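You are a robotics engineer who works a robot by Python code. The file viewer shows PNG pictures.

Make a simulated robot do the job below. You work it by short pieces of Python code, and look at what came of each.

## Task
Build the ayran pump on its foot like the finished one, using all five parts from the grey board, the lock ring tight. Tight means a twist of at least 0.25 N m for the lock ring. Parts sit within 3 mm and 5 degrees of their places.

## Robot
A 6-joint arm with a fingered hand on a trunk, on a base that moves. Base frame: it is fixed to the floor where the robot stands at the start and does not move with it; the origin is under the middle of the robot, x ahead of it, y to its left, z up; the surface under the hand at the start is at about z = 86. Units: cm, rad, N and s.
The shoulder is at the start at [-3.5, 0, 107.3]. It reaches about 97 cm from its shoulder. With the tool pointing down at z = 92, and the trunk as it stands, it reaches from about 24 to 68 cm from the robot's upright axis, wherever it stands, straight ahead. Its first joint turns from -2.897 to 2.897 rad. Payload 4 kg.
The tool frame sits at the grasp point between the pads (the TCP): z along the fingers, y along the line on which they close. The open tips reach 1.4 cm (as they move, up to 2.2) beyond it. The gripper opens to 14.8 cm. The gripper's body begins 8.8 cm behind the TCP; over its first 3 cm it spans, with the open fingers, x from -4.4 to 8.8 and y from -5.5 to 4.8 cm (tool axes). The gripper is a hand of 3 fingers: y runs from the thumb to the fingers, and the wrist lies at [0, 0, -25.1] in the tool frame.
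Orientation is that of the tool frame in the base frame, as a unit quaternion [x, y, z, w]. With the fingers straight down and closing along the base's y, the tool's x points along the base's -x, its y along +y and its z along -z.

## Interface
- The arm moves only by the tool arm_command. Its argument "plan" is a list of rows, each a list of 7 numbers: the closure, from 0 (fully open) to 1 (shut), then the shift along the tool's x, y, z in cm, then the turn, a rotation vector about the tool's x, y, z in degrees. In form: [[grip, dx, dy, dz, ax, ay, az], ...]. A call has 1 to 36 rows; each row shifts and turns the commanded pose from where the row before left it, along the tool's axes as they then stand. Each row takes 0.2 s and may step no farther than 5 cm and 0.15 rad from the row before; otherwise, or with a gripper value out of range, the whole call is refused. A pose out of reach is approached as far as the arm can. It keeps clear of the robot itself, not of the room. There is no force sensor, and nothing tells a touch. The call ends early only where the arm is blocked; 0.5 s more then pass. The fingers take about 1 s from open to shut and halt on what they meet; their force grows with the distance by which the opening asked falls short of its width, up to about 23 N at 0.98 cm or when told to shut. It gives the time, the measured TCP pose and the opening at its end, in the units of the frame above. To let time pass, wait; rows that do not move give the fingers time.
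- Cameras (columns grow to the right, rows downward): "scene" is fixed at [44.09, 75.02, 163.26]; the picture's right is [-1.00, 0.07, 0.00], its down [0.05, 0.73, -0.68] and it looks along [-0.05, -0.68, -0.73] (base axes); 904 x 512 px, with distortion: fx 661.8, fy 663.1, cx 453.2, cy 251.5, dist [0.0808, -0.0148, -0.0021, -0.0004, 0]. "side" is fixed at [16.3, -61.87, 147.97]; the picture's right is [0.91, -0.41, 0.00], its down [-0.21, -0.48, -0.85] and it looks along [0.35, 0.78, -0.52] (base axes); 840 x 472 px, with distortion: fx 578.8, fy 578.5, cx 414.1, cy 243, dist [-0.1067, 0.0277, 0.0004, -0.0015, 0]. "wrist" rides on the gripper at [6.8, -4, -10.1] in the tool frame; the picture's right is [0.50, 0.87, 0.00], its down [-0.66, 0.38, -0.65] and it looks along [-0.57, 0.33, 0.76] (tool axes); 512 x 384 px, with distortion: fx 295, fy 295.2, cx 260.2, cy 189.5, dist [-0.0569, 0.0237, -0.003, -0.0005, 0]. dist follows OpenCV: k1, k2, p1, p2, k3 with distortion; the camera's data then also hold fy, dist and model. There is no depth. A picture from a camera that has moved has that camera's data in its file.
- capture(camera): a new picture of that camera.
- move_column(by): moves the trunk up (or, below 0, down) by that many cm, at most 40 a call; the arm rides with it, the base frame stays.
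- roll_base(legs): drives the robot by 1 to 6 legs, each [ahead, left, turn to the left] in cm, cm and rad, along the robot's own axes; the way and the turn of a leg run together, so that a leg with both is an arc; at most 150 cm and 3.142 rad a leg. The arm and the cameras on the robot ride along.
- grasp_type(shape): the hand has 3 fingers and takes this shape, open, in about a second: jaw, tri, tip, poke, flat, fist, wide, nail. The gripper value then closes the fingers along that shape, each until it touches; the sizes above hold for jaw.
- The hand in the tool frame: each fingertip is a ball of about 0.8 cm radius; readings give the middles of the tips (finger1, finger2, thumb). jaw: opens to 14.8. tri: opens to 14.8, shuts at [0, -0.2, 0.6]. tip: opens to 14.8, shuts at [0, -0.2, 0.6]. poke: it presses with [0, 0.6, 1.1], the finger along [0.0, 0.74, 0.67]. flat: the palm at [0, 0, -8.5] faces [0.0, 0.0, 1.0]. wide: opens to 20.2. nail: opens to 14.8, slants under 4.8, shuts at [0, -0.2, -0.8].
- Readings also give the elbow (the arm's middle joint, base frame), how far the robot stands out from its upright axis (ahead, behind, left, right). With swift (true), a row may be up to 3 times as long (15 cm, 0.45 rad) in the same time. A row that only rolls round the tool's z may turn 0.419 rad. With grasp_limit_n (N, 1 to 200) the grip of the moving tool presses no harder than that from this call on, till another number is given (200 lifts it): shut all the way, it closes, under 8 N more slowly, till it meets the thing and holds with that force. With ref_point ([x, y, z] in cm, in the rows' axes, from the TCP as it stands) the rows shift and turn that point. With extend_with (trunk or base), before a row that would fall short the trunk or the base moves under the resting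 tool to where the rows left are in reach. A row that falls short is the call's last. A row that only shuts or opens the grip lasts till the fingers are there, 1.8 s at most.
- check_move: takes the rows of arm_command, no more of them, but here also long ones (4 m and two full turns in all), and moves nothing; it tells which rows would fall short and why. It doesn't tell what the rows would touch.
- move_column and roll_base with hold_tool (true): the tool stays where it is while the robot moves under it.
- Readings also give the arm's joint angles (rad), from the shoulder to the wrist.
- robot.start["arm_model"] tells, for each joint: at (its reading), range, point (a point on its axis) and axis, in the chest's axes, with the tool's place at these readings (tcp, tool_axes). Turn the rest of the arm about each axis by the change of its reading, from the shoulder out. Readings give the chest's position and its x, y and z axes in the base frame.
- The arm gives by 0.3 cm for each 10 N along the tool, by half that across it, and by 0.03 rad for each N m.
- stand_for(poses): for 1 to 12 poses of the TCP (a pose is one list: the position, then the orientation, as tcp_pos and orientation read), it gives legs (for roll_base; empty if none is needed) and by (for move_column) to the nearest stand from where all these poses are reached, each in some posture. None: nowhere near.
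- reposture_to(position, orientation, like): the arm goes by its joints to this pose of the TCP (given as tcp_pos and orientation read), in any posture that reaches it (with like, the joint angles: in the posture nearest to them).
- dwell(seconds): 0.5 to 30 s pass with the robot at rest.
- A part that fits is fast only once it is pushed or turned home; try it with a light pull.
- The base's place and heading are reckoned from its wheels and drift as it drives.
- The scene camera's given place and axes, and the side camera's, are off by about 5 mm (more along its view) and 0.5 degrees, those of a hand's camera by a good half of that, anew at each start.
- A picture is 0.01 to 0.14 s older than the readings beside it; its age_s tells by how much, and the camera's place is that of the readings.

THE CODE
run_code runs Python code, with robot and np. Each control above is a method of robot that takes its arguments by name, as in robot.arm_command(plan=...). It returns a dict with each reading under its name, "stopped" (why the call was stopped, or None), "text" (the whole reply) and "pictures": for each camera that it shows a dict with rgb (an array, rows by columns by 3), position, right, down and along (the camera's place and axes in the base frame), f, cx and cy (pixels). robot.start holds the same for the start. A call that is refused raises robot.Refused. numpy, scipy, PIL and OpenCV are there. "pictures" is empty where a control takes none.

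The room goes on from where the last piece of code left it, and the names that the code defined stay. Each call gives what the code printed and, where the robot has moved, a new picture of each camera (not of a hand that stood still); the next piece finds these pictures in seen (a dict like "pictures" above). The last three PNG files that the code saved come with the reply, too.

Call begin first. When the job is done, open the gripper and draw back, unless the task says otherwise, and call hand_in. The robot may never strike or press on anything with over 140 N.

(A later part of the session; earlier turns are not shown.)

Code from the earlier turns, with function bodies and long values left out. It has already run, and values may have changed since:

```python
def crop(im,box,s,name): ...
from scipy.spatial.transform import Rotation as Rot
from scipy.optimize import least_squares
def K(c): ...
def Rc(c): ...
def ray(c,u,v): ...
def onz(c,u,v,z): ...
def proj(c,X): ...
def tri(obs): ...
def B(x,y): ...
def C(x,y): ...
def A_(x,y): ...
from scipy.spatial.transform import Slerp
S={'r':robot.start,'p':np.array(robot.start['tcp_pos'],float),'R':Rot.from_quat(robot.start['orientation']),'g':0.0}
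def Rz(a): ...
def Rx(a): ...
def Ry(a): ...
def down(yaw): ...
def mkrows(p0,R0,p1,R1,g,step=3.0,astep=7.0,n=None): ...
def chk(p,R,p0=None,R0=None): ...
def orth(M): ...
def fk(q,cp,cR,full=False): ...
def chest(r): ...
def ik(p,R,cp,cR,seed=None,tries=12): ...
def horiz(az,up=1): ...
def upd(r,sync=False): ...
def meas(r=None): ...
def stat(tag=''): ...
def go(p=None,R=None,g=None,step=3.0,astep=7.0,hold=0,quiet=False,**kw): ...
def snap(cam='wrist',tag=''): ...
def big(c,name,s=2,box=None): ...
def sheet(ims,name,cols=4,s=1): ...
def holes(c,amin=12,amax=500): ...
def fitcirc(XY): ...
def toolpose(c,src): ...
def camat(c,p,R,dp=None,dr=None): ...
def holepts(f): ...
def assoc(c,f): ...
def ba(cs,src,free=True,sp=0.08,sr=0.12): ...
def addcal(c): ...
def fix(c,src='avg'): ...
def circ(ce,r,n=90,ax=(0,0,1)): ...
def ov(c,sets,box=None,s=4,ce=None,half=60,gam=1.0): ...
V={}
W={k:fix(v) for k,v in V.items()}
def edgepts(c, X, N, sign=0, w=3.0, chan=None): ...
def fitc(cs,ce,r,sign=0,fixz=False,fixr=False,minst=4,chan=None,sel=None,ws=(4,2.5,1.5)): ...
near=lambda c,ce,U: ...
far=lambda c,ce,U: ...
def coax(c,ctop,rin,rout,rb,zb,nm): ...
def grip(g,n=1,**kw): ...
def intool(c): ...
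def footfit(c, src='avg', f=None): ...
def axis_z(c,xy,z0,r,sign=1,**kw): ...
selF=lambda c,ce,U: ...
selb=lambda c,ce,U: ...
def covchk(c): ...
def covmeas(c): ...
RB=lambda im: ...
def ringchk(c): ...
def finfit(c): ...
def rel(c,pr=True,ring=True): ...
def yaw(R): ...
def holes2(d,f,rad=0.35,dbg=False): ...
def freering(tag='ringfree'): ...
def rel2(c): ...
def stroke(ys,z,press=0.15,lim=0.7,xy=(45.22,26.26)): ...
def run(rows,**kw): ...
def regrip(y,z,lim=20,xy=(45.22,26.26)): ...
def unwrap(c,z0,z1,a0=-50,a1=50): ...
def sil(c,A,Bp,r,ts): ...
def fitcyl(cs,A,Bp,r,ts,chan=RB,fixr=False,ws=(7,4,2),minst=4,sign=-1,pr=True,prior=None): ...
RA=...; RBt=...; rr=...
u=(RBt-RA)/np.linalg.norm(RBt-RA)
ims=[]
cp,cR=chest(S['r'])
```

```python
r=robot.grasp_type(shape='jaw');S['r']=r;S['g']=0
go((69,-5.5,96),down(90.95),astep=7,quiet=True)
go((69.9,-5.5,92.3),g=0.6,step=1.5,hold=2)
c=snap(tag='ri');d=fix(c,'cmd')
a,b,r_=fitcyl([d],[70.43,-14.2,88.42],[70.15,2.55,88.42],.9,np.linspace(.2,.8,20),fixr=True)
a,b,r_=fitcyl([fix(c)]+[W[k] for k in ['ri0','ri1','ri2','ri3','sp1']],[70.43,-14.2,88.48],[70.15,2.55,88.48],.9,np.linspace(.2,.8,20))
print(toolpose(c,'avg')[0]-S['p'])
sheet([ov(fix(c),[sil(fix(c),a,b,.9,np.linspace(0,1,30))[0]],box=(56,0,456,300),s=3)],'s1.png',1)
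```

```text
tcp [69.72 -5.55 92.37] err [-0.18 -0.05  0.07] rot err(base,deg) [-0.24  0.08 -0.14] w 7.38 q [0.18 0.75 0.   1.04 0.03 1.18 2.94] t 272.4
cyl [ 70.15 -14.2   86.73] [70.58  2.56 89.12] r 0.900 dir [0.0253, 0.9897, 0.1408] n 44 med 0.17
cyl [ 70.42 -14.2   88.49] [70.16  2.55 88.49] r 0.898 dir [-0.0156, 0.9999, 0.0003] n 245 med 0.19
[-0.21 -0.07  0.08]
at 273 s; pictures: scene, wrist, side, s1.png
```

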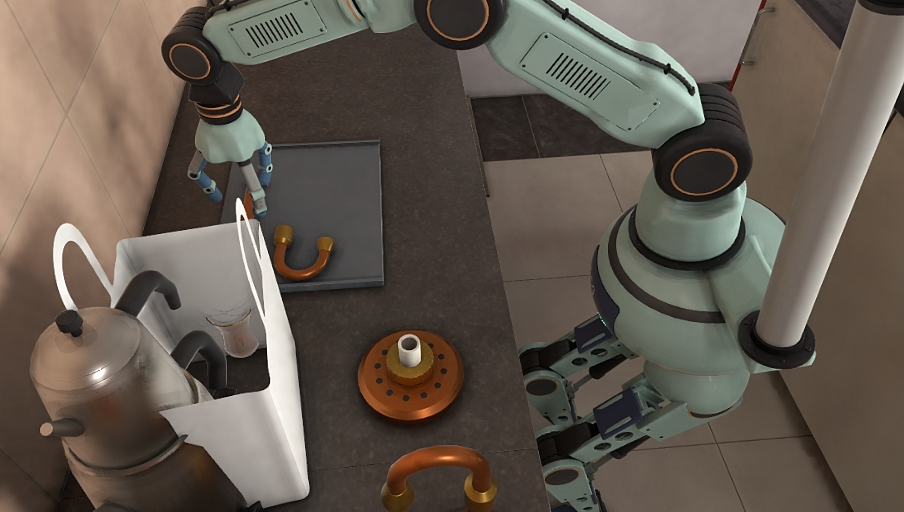

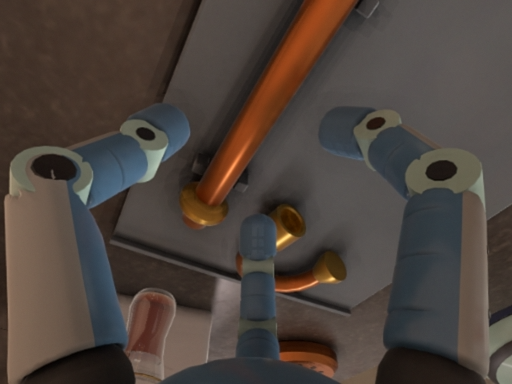

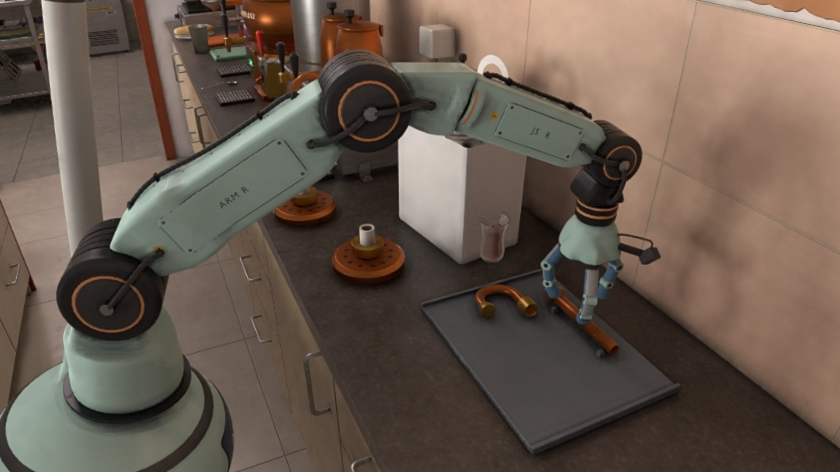

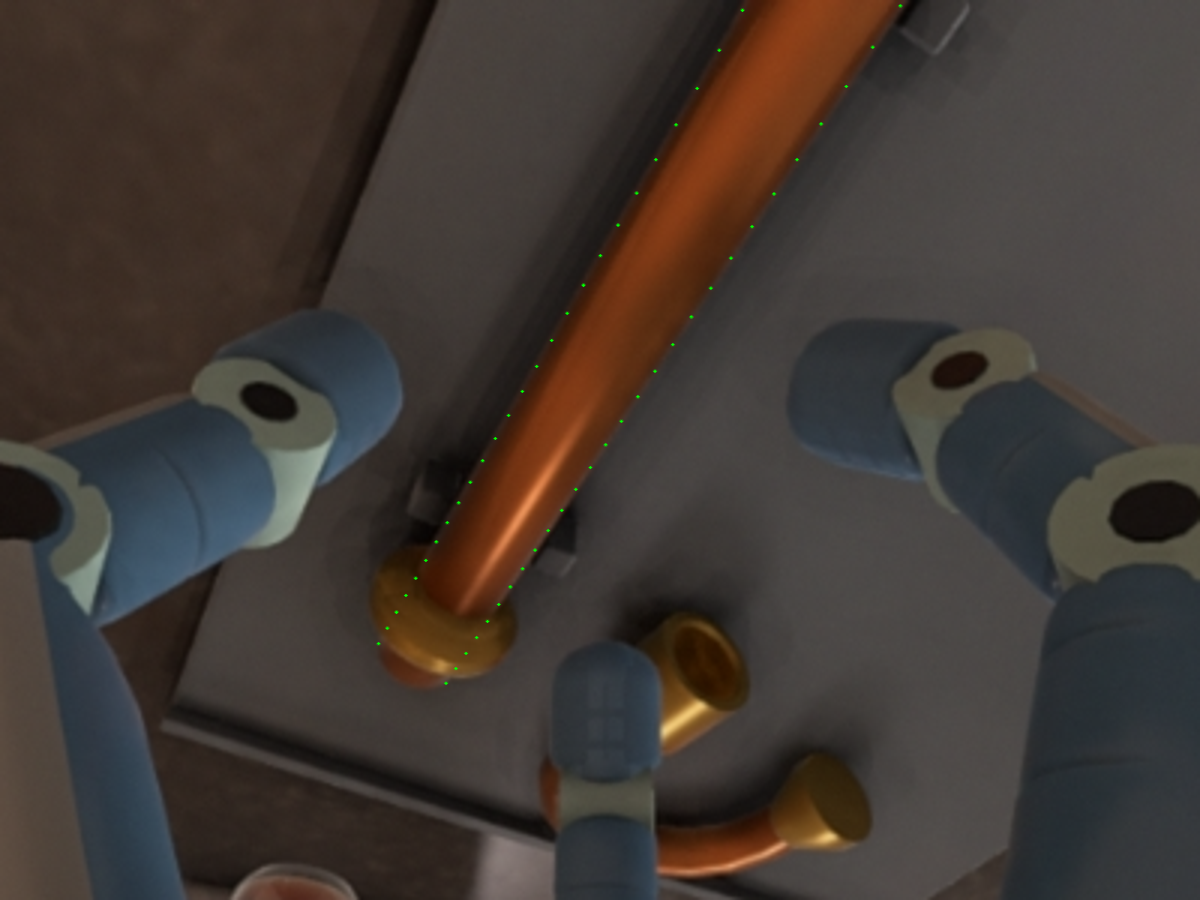

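```python
go((70.0,-5.5,90.5),g=0.66,step=1,quiet=True)
go((70.0,-5.5,88.95),step=0.6,hold=1)
c0=snap(tag='ri')
grip(0.76,2);grip(1.0,2,grasp_limit_n=7)
c1=snap(tag='ri')
grip(1.0,2,grasp_limit_n=23);stat()
c2=snap(tag='ri')
tube=lambda c,yo=-.48,zo=.52:sil(intool(c),[-8.05,yo,zo],[8.8,yo,zo],.9,np.linspace(0,1,40))[0]
sheet([ov(intool(c),[tube(c)],box=(130,0,430,300),s=2) for c in (c0,c1,c2)],'s1.png',3,0.85)
```

```text
tcp [69.89 -5.67 89.04] err [-0.11 -0.17  0.09] rot err(base,deg) [-0.24  0.08 -0.22] w 4.93 q [0.18 0.79 0.   1.07 0.03 1.12 2.94] t 274.4
g 0.76 w 3.47 [[2.1, 1.16, 0.65], [-2.26, 1.2, 0.61], [0.02, -2.5, 0.57]]
g 1.0 w 2.33 [[1.87, 1.1, 0.56], [-1.46, 1.06, 0.73], [-0.01, -2.38, 0.61]]
g 1.0 w 1.96 [[0.94, 0.65, 0.13], [-0.16, 0.57, 0.42], [0.0, -2.19, 0.67]]
 tcp [69.89 -5.66 88.92] err [-0.11 -0.16 -0.03] rot err(base,deg) [-0.24  0.08 -0.22] w 1.96 q [0.18 0.79 0.   1.07 0.03 1.12 2.94] t 277.4
at 277 s; pictures: scene, wrist, side, s1.png
```

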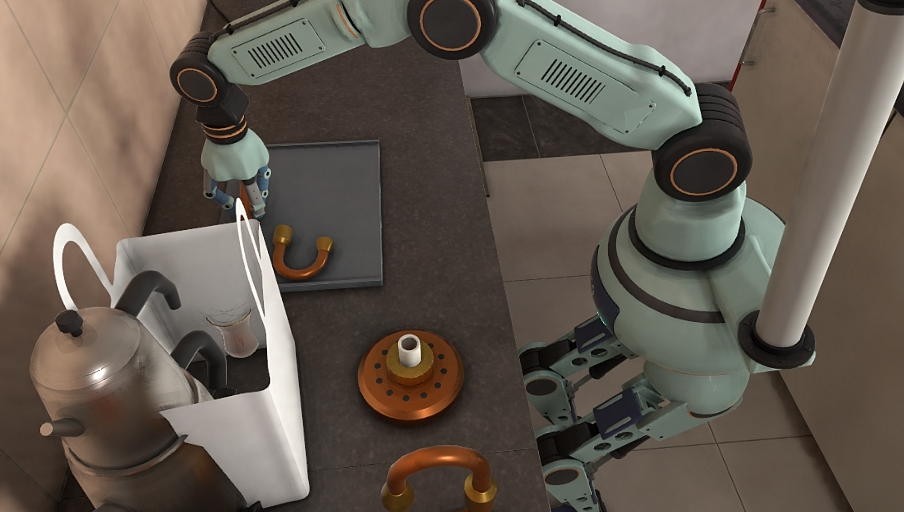

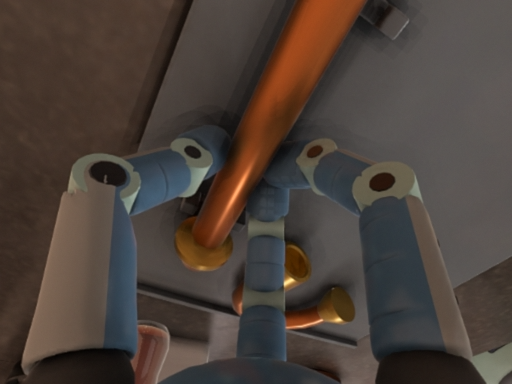

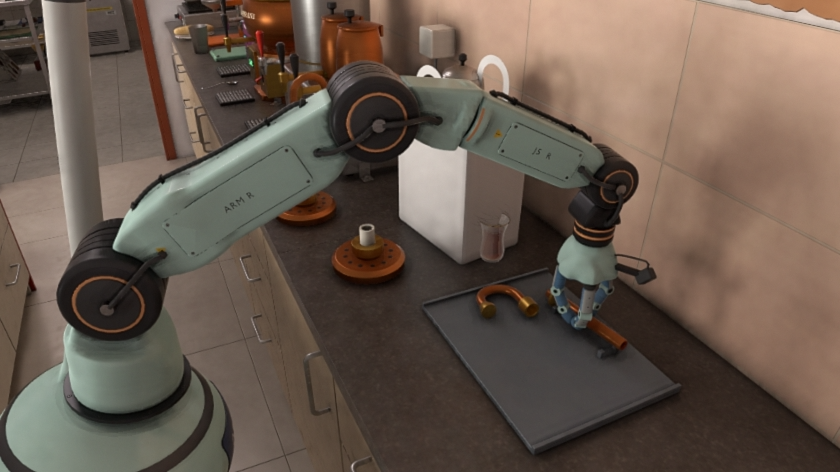

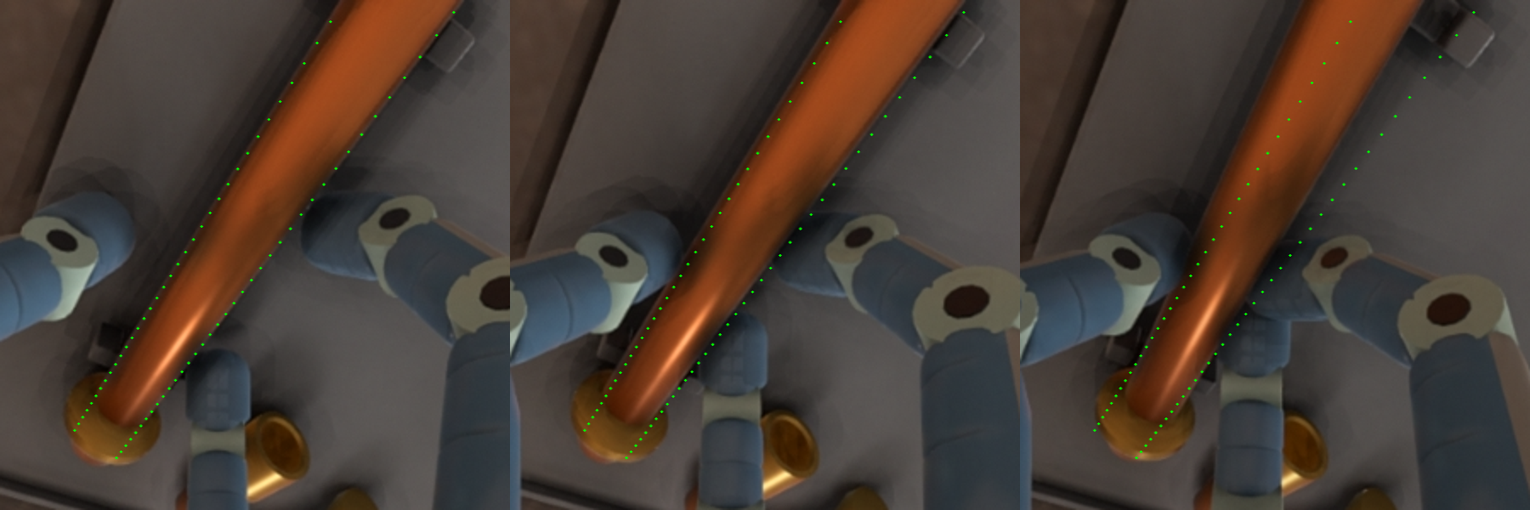

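```python
cs0=snap('side')
grip(0.82,3,grasp_limit_n=8)
c3=snap(tag='ri');cs1=snap('side')
sheet([ov(intool(c3),[tube(c3)],box=(130,0,430,300),s=2)]+[ov(c,[],box=(530,260,650,380),s=5) for c in (cs0,cs1)],'s1.png',3,0.85)
```

```text
g 0.82 w 2.74 [[1.07, 0.69, 0.19], [-0.55, 0.87, 0.4], [-0.04, -2.6, 0.62]]
at 279 s; pictures: scene, wrist, side, s1.png
```

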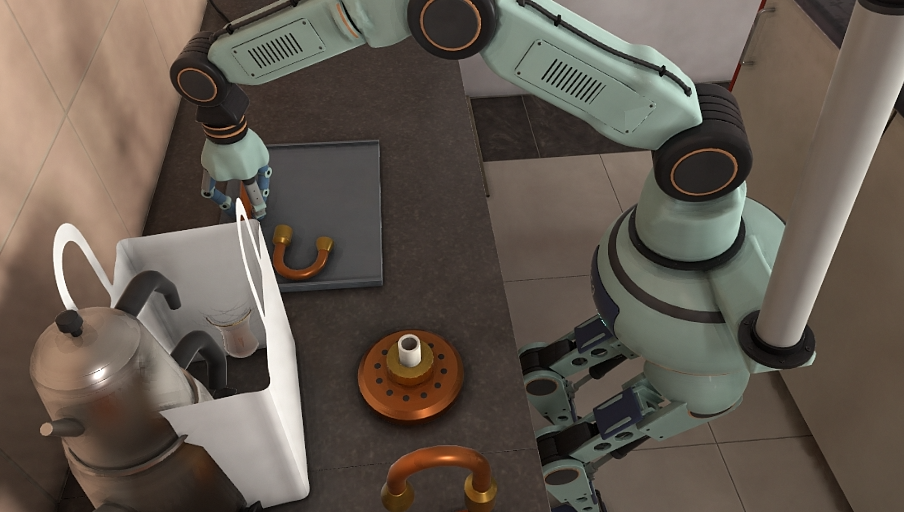

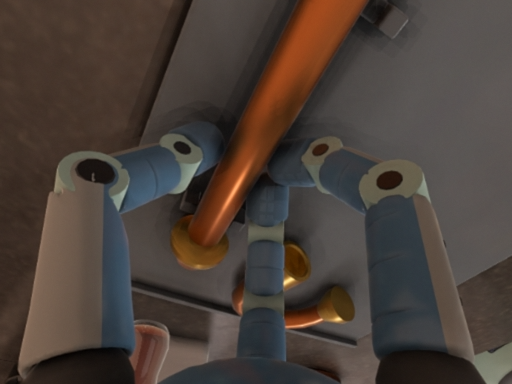

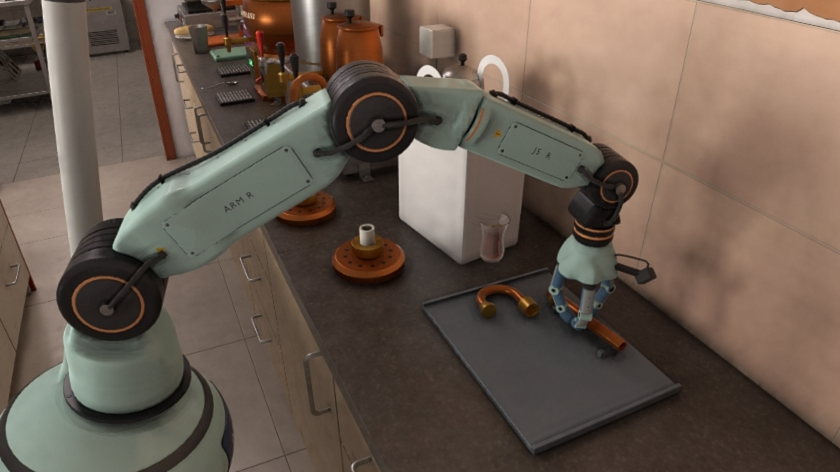

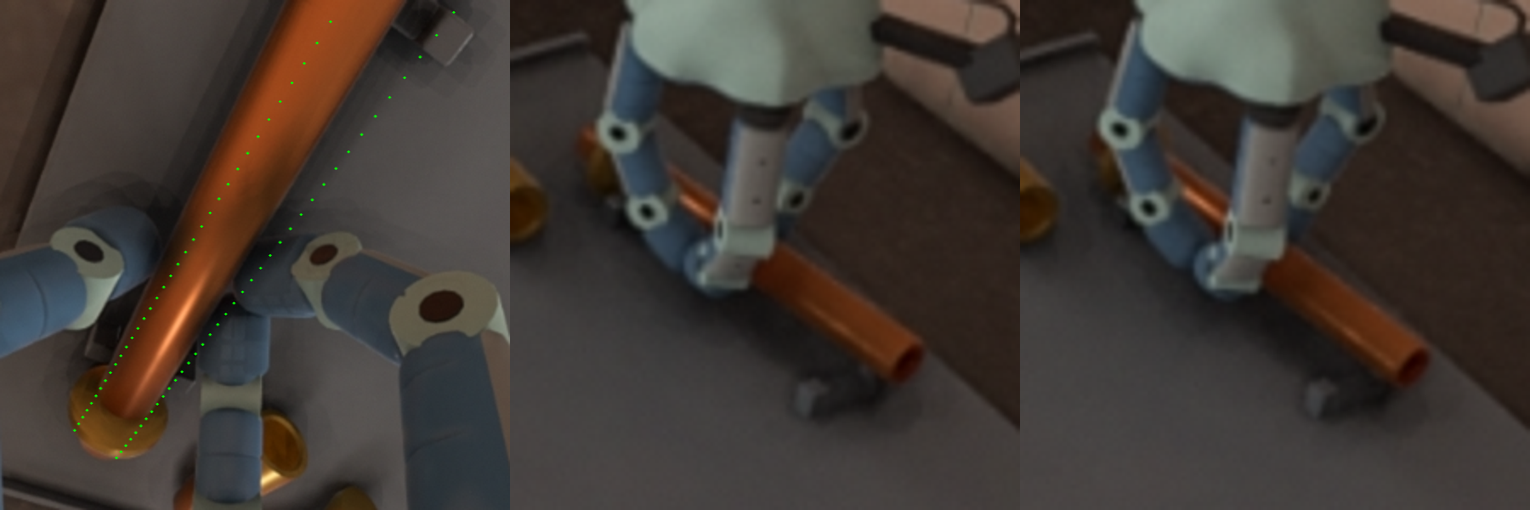

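```python
d=fix(c3)
# silhouette fit from the wrist, upper and lower visible parts
a,b,r_=fitcyl([d],[71.3,-14.0,89.0],[70.2,2.8,88.5],.9,np.r_[np.linspace(.12,.42,10),np.linspace(.68,.8,5)],fixr=True,ws=(10,5,3,2))
def adj(c,dp): 
    d=dict(c);d['position']=np.array(c['position'])+dp;return d
print('side proj of original ends',proj(cs1,[[70.42,-14.28,88.49],[70.16,2.55,88.49]]), 'seen at start',B(815,397))
print('end now',(530+(1412-1020)/.85/5,260+367/.85/5))
off=np.array(B(815,397))-proj(cs1,[[70.42,-14.28,88.49]])[0]
uv=np.array([530+(1412-1020)/.85/5-.5,260+367/.85/5-.5])-off
for y in (-14.5,-14.28,-14,-13.7):
    o,dd=ray(cs1,*uv);print(o+dd*(y-o[1])/dd[1])
sheet([ov(d,[sil(d,a,b,.9,np.linspace(0,1,40))[0]],box=(130,0,430,300),s=3,gam=.7)],'s1.png',1)
```

```text
cyl [ 71.67 -13.97  89.14] [69.83  2.75 87.78] r 0.900 dir [-0.1088, 0.9908, -0.0805] n 33 med 0.21
side proj of original ends [[611.31 349.86]
 [546.77 290.82]] seen at start (613.25, 348.75)
end now (622.2352941176471, 346.3529411764706)
[ 71.86 -14.5   88.71]
[ 72.12 -14.28  88.44]
[ 72.44 -14.    88.09]
[ 72.8  -13.7   87.71]
at 279 s; pictures: s1.png
```

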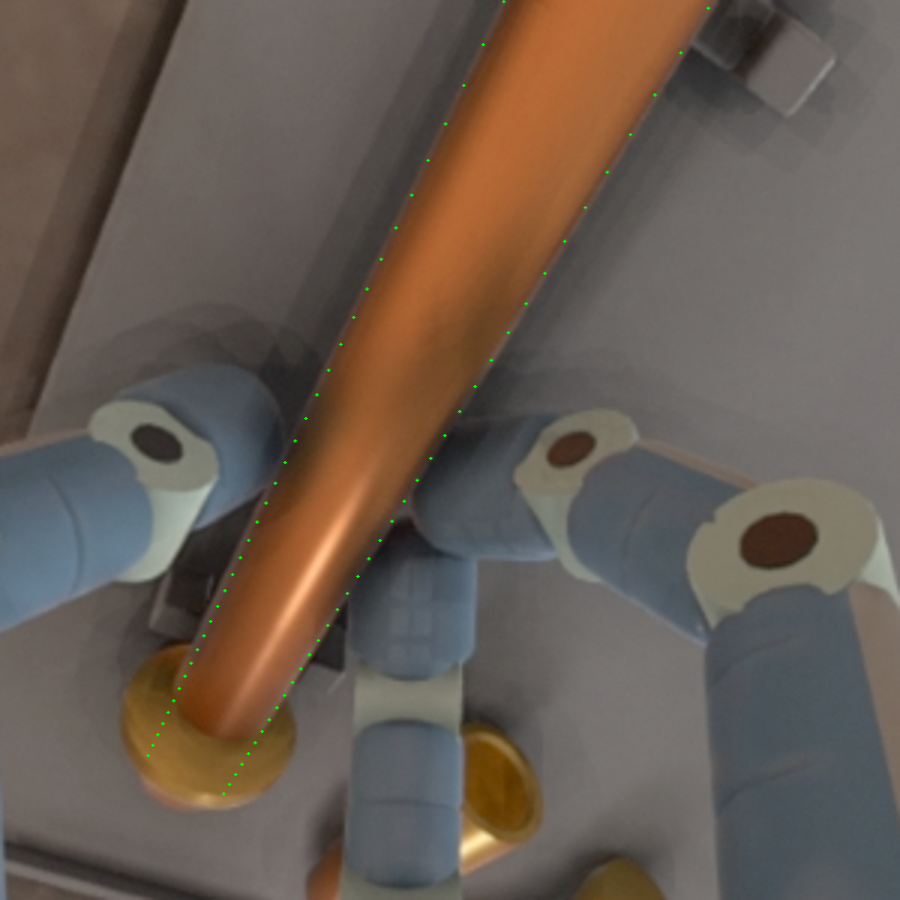

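```python
grip(0.76,2);grip(0.68,2);grip(0.58,3)
c3=snap(tag='ri')
go((69.6,-5.5,92.5),step=1,hold=2);c4=snap(tag='ri')
go((67.5,-5.5,94.5),down(150),hold=2);c5=snap(tag='ri')
go((67,-5.5,95),down(-100),quiet=True)
go((66.5,-5.5,95),down(-30),hold=2);c6=snap(tag='ri')
sheet([c3,c4,c5,c6],'s1.png',2)
```

```text
g 0.76 w 3.61 [[2.22, 1.28, 0.59], [-2.31, 1.3, 0.58], [-0.04, -2.6, 0.62]]
g 0.68 w 4.76 [[2.71, 1.61, 0.6], [-2.65, 1.58, 0.58], [0.01, -3.16, 0.58]]
g 0.58 w 6.12 [[3.29, 1.89, 0.61], [-3.37, 1.96, 0.61], [-0.02, -3.95, 0.63]]
 tcp [69.5  -5.41 92.49] err [-0.1   0.09 -0.01] rot err(base,deg) [-0.24  0.08 -0.14] w 6.12 q [0.18 0.74 0.   1.06 0.03 1.18 2.94] t 283.1
 tcp [67.48 -5.44 94.36] err [-0.02  0.06 -0.14] rot err(base,deg) [-0.2  -0.3  -0.02] w 6.12 q [0.19 0.65 0.   1.18 0.03 1.15 1.9 ] t 285.4
 tcp [66.27 -5.41 95.03] err [-0.23  0.09  0.03] rot err(base,deg) [ 0.    0.   -0.27] w 6.12 q [ 0.19  0.62  0.    1.23  0.04  1.13 -1.25] t 291.5
at 292 s; pictures: scene, wrist, side, s1.png
```

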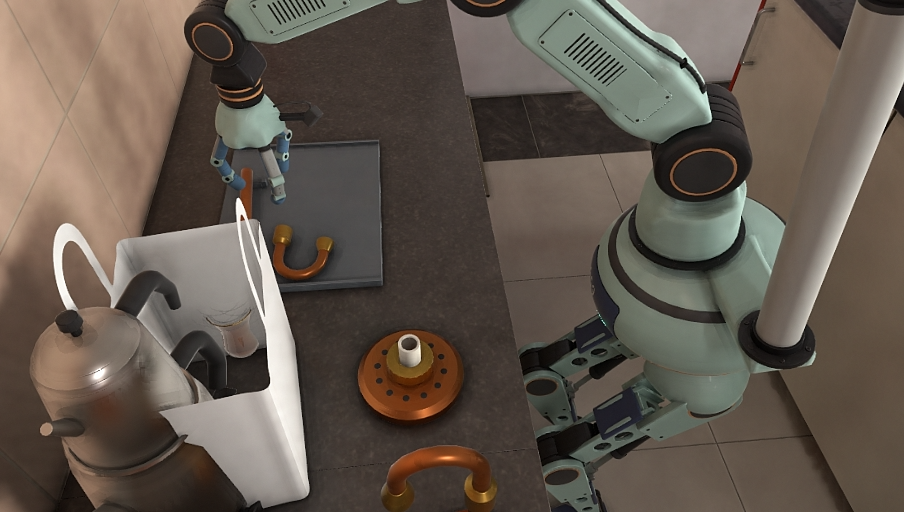

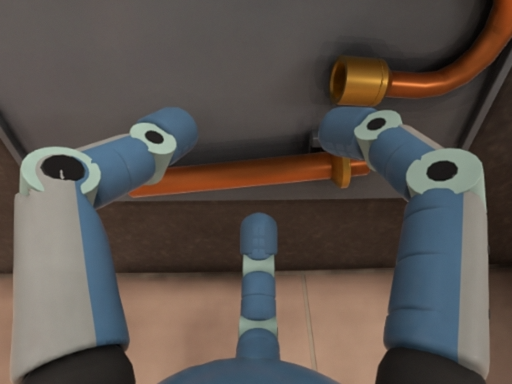

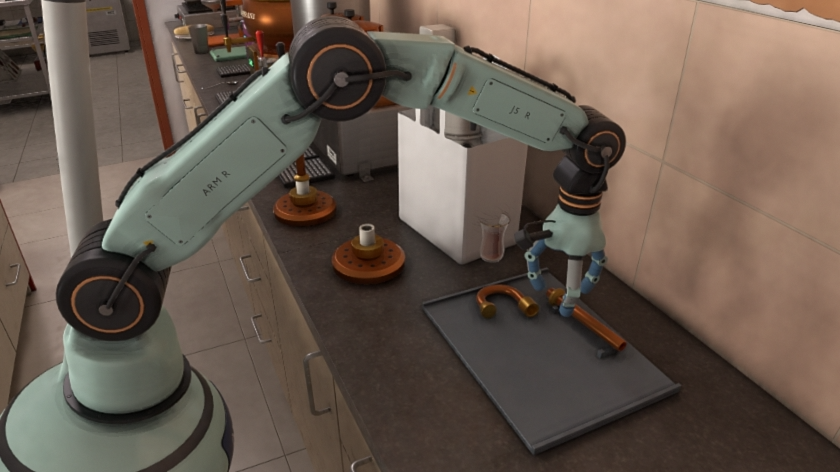

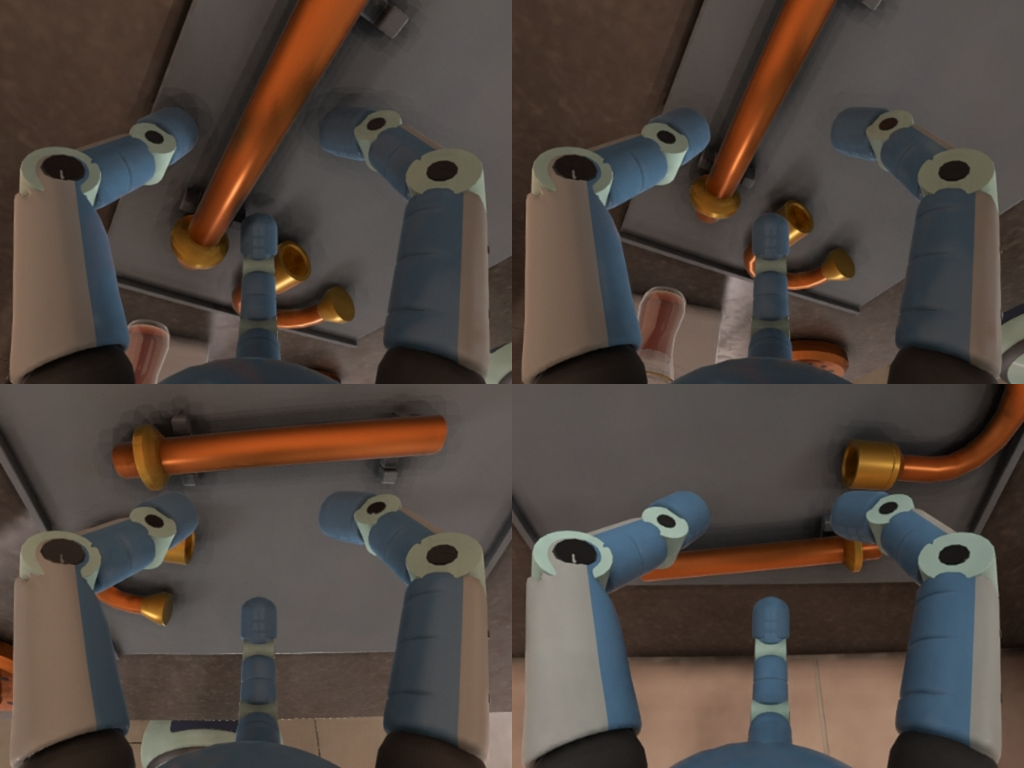

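```python
cs=[fix(c) for c in (c3,c4,c5,c6)]
RA,RBt,r_=fitcyl(cs,[71.7,-14.3,88.8],[70.0,2.5,88.45],.9,np.linspace(.1,.8,24),ws=(10,5,3,2))
u=(RBt-RA)/np.linalg.norm(RBt-RA)
sheet([ov(cs[2],[sil(cs[2],RA,RBt,.9,np.linspace(0,1,30))[0],circ(RA,.9,24,u),circ(RBt,.9,24,u),circ(RBt-1.5*u,1.68,30,u)],box=(90,10,470,130),s=4,gam=.7),ov(cs[3],[sil(cs[3],RA,RBt,.9,np.linspace(0,1,30))[0],circ(RA,.9,24,u),circ(RBt,.9,24,u)],box=(60,110,440,230),s=4,gam=.7)],'s1.png',1)
print(np.degrees(np.arctan2(-u[0],u[1])),np.degrees(np.arcsin(u[2])))
```

```text
cyl [ 71.59 -14.31  88.83] [69.97  2.49 88.29] r 0.905 dir [-0.0964, 0.9948, -0.032] n 183 med 0.37
5.5352384714337575 -1.830997588541393
at 292 s; pictures: s1.png
```

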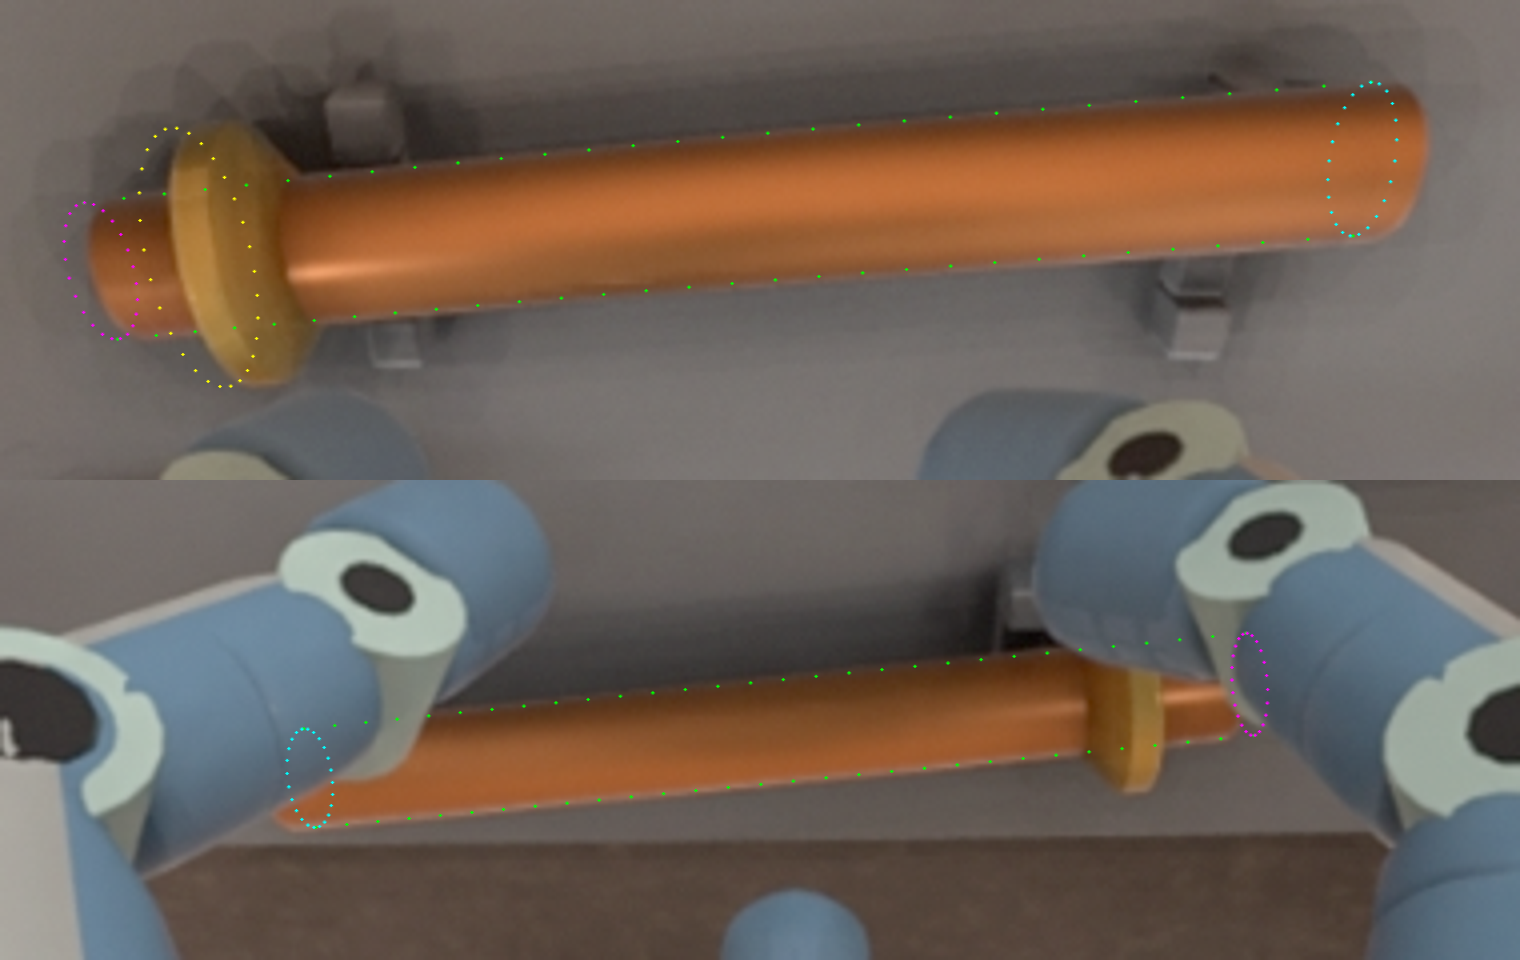

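```python
END=RBt-0.38*u;G=END-7.6*u
xt=-u;zt=np.array([0,0,-1.]);zt=zt-xt*(zt@xt);zt/=np.linalg.norm(zt);RG=Rot.from_matrix(np.array([xt,np.cross(zt,xt),zt]).T)
PG=G-RG.apply([0,-0.62,0.55])+[0.13,0.05,-0.03]
print(G,PG)
go((67.5,-5.5,95),down(-140),quiet=True)
go(PG+[0,0,4],RG,g=0.64,quiet=True)
go(PG,step=0.7,hold=2)
c0=snap(tag='ri')
grip(0.76,2,grasp_limit_n=6);grip(0.8,2);grip(0.84,2);grip(0.88,3)
c1=snap(tag='ri')
r=robot.dwell(seconds=2);S['r']=r;print(r['fingertips'],r['width'])
c2=snap(tag='ri')
tube=lambda c,yo=-.62,zo=.55:sil(intool(c),[-7.6,yo,zo],[9.25,yo,zo],.9,np.linspace(0,1,40))[0]
sheet([ov(intool(c),[tube(c)],box=(130,0,430,300),s=2) for c in (c0,c1,c2)],'s1.png',3,0.85)
```

```text
[70.73 -5.45 88.55] [70.25 -5.44 89.07]
 tcp [70.12 -5.4  89.03] err [-0.13  0.04 -0.04] rot err(base,deg) [0.13 0.02 0.14] w 5.22 q [ 0.16  0.79  0.    1.07 -0.01  1.11  2.88] t 300.6
g 0.76 w 3.5 [[2.18, 1.36, 0.56], [-2.15, 1.36, 0.55], [0.04, -2.64, 0.61]]
g 0.8 w 2.86 [[1.64, 0.97, 0.53], [-1.52, 1.03, 0.41], [-0.05, -2.11, 0.48]]
g 0.84 w 2.63 [[1.52, 1.04, 0.38], [-1.49, 0.91, 0.46], [-0.05, -2.11, 0.48]]
g 0.88 w 2.63 [[1.52, 1.04, 0.38], [-1.49, 0.91, 0.46], [-0.05, -2.11, 0.48]]
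[[1.51, 0.88, 0.49], [-1.49, 0.91, 0.46], [-0.05, -2.11, 0.48]] 2.65
at 307 s; pictures: scene, wrist, side, s1.png
```

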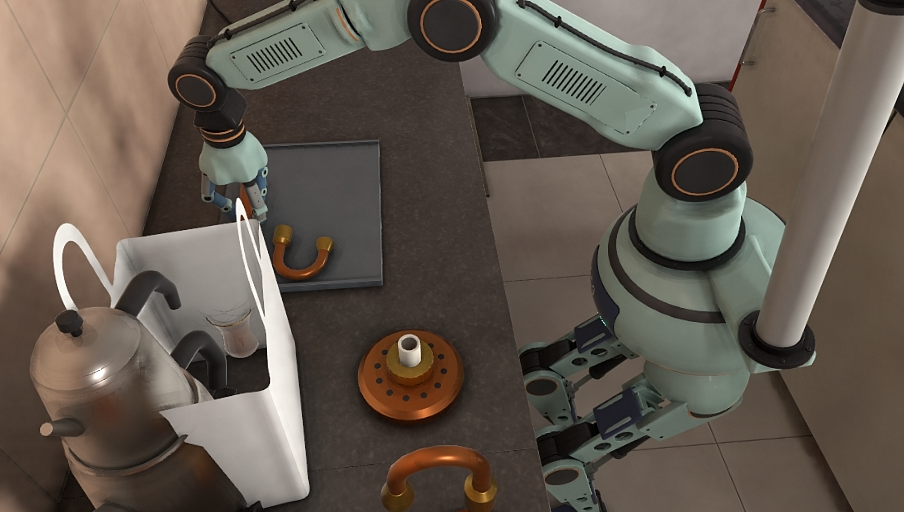

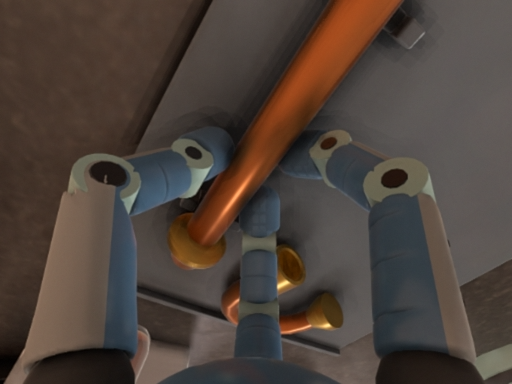

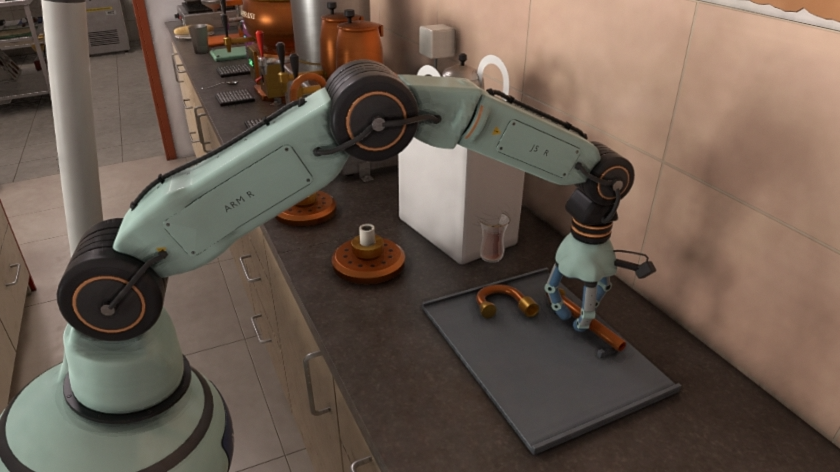

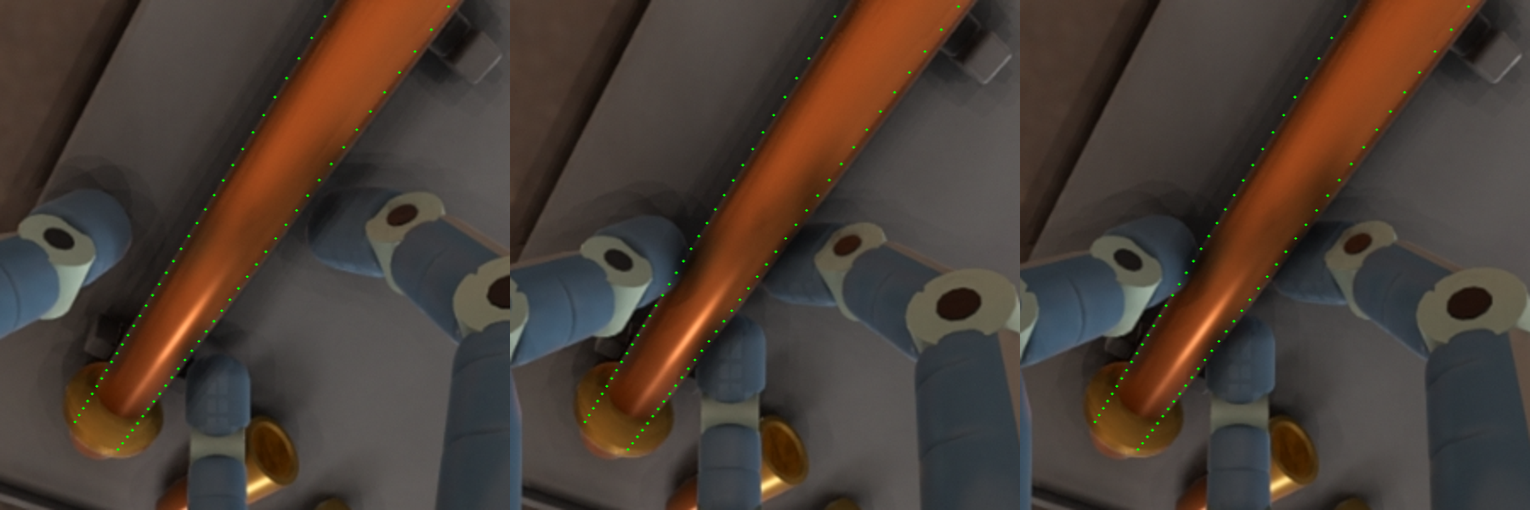

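```python
def tubefit(c,pr=True,A=(-7.6,-.55,.55),Bp=(9.25,-.55,.55)):
    t=intool(c);ts=np.r_[np.linspace(.17,.3,6),np.linspace(.56,.78,12)]
    a,b,r_=fitcyl([t],A,Bp,.9,ts,fixr=True,ws=(6,3,2),pr=pr);return a,b
tubefit(c2)
go(S['p']+[0,0,2.4],step=0.6,hold=1);c=snap(tag='ri');tubefit(c);print(S['r']['fingertips'])
go([66,-5.5,97],step=1.2,hold=1);c1=snap(tag='ri');tubefit(c1);print(S['r']['fingertips'])
sheet([ov(intool(c),[tube(c)],box=(130,0,430,300),s=2) for c in (c2,c,c1)],'s1.png',3,0.85)
```

```text
cyl [-7.6   0.75  4.06] [ 9.25 -0.97 -0.81] r 0.900 dir [0.9561, -0.0973, -0.2763] n 37 med 0.37
 tcp [70.07 -5.53 91.29] err [-0.18 -0.09 -0.18] rot err(base,deg) [-0.04  0.01  0.14] w 2.5 q [ 0.17  0.76  0.    1.05 -0.    1.16  2.88] t 308.0
cyl [-7.6  -0.6   0.42] [ 9.25 -0.37  0.96] r 0.900 dir [0.9994, 0.0137, 0.032] n 37 med 0.32
[[1.46, 0.98, 0.36], [-1.26, 1.07, 0.38], [-0.02, -2.09, 0.62]]
 tcp [65.89 -5.53 96.72] err [-0.11 -0.03 -0.28] rot err(base,deg) [-0.04  0.01  0.14] w 2.53 q [0.18 0.58 0.   1.24 0.   1.15 2.86] t 309.7
cyl [-7.6  -1.17 -0.37] [ 9.25 -0.21  1.17] r 0.900 dir [0.9943, 0.0567, 0.0907] n 31 med 0.26
[[1.46, 0.98, 0.36], [-1.26, 1.07, 0.38], [-0.02, -2.09, 0.62]]
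at 310 s; pictures: scene, wrist, side, s1.png
```

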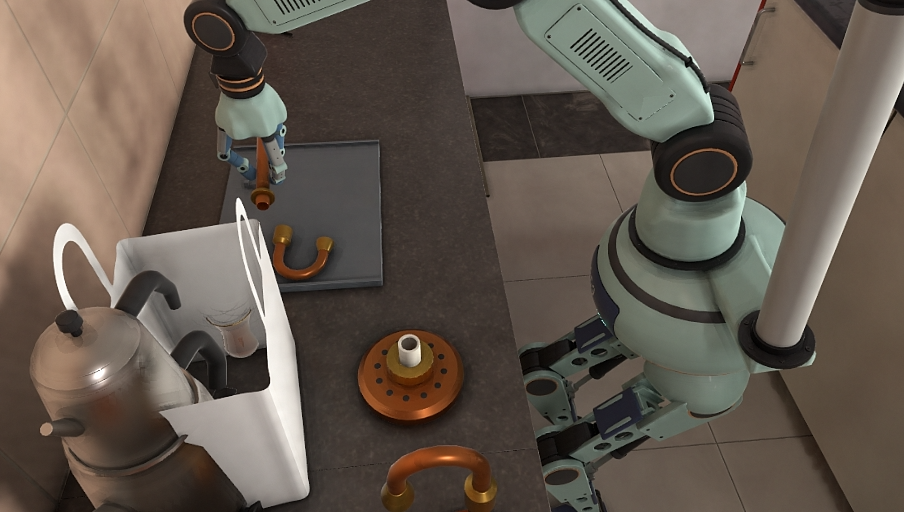

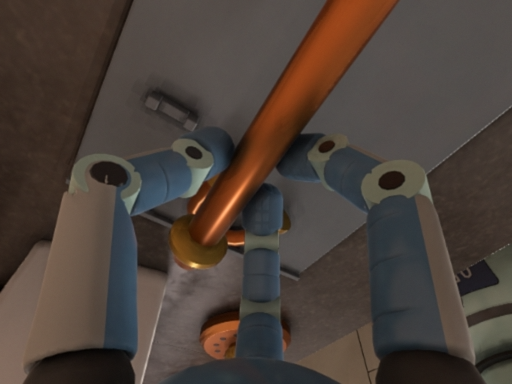

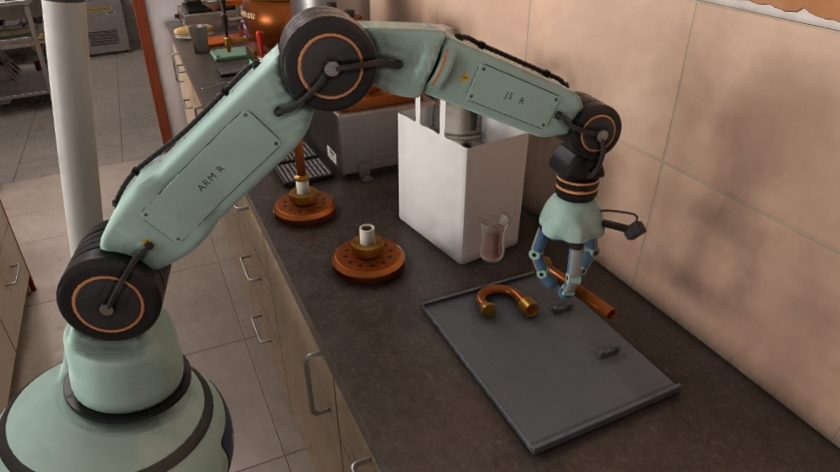

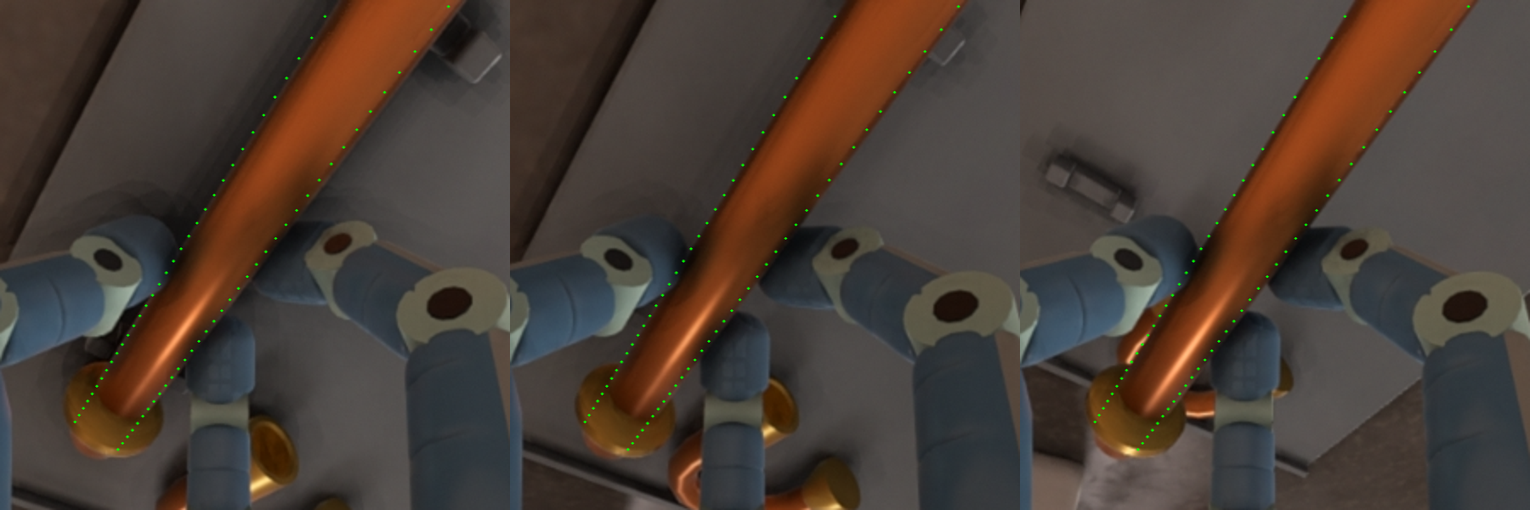

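```python
def pathchk(wps,pr=True):
    cp,cR=chest(S['r']);q=np.array(S['r']['joint angles']);p0,R0=S['p'],S['R'];ok=True
    for p1,R1 in wps:
        p1=np.array(p1,float);sl=Slerp([0,1],Rot.concatenate([R0,R1]));n=max(2,int(max((R0.inv()*R1).magnitude()/0.15,np.linalg.norm(p1-p0)/5))+1);worst=0;jump=0
        for t in np.linspace(0,1,n+1)[1:]:
            q2,e=ik(p0+t*(p1-p0),sl(t),cp,cR,seed=q);worst=max(worst,e);jump=max(jump,np.abs(q2-q).max());q=q2
        J=fk(q,cp,cR,True)[2]
        if pr: print(p1,'q',q,'err %.2f jump %.2f'%(worst,jump),'elbow',J[2],'wrist',J[4])
        ok&=worst<0.2;p0,R0=p1,R1
    return ok
wps=[((55,-3,105),down(150)),((48,4,107),down(-90)),((47,12,108),horiz(88)),((45.8,20,106),horiz(88))]
if pathchk(wps):
    for p,R in wps: go(p,R,step=2,astep=5)
    c=snap(tag='ri');print(S['r']['fingertips'])
    sheet([ov(intool(c),[tube(c)],box=(130,0,430,384),s=2)],'s1.png',1)
```

```text
[ 55.  -3. 105.] q [0.19 0.21 0.   1.62 0.04 1.15 1.89] err 0.00 jump 0.14 elbow [ 22.59   3.56 140.82] wrist [ 54.99  -3.   130.07]
[ 48.   4. 107.] q [ 0.05 -0.01  0.    1.86  0.01  1.12 -0.05] err 0.00 jump 0.14 elbow [ 15.27   5.57 143.69] wrist [ 47.99   4.   132.07]
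[ 47.  12. 108.] q [ 0.44  0.45  0.    2.02  1.25  1.82 -1.11] err 0.00 jump 0.17 elbow [ 28.41  -2.61 136.04] wrist [ 46.12 -13.06 108.  ]
[ 45.8  20.  106. ] q [ 0.27  0.42  0.    2.16  1.37  1.7  -1.19] err 0.00 jump 0.09 elbow [ 28.98   0.7  136.35] wrist [ 44.92  -5.06 106.  ]
 tcp [ 54.76  -2.71 104.9 ] err [-0.24  0.29 -0.1 ] rot err(base,deg) [-0.11  0.03  0.09] w 2.5 q [0.19 0.2  0.   1.63 0.04 1.14 1.89] t 312.4
 tcp [ 47.8    4.06 106.72] err [-0.2   0.06 -0.28] rot err(base,deg) [-0.16 -0.   -0.24] w 2.48 q [ 0.04 -0.01  0.    1.87  0.    1.11 -0.04] t 317.6
 tcp [ 46.64  12.11 107.77] err [-0.36  0.11 -0.23] rot err(base,deg) [-0.   -0.11 -0.18] w 2.48 q [ 0.44  0.45  0.    2.03  1.25  1.82 -1.11] t 321.9
 tcp [ 45.72  19.95 105.71] err [-0.08 -0.05 -0.29] rot err(base,deg) [-0.   -0.11 -0.18] w 2.48 q [ 0.27  0.43  0.    2.15  1.37  1.7  -1.19] t 323.4
[[1.16, 1.0, 0.35], [-1.2, 1.03, 0.43], [-0.02, -2.09, 0.62]]
at 323 s; pictures: scene, wrist, side, s1.png
```

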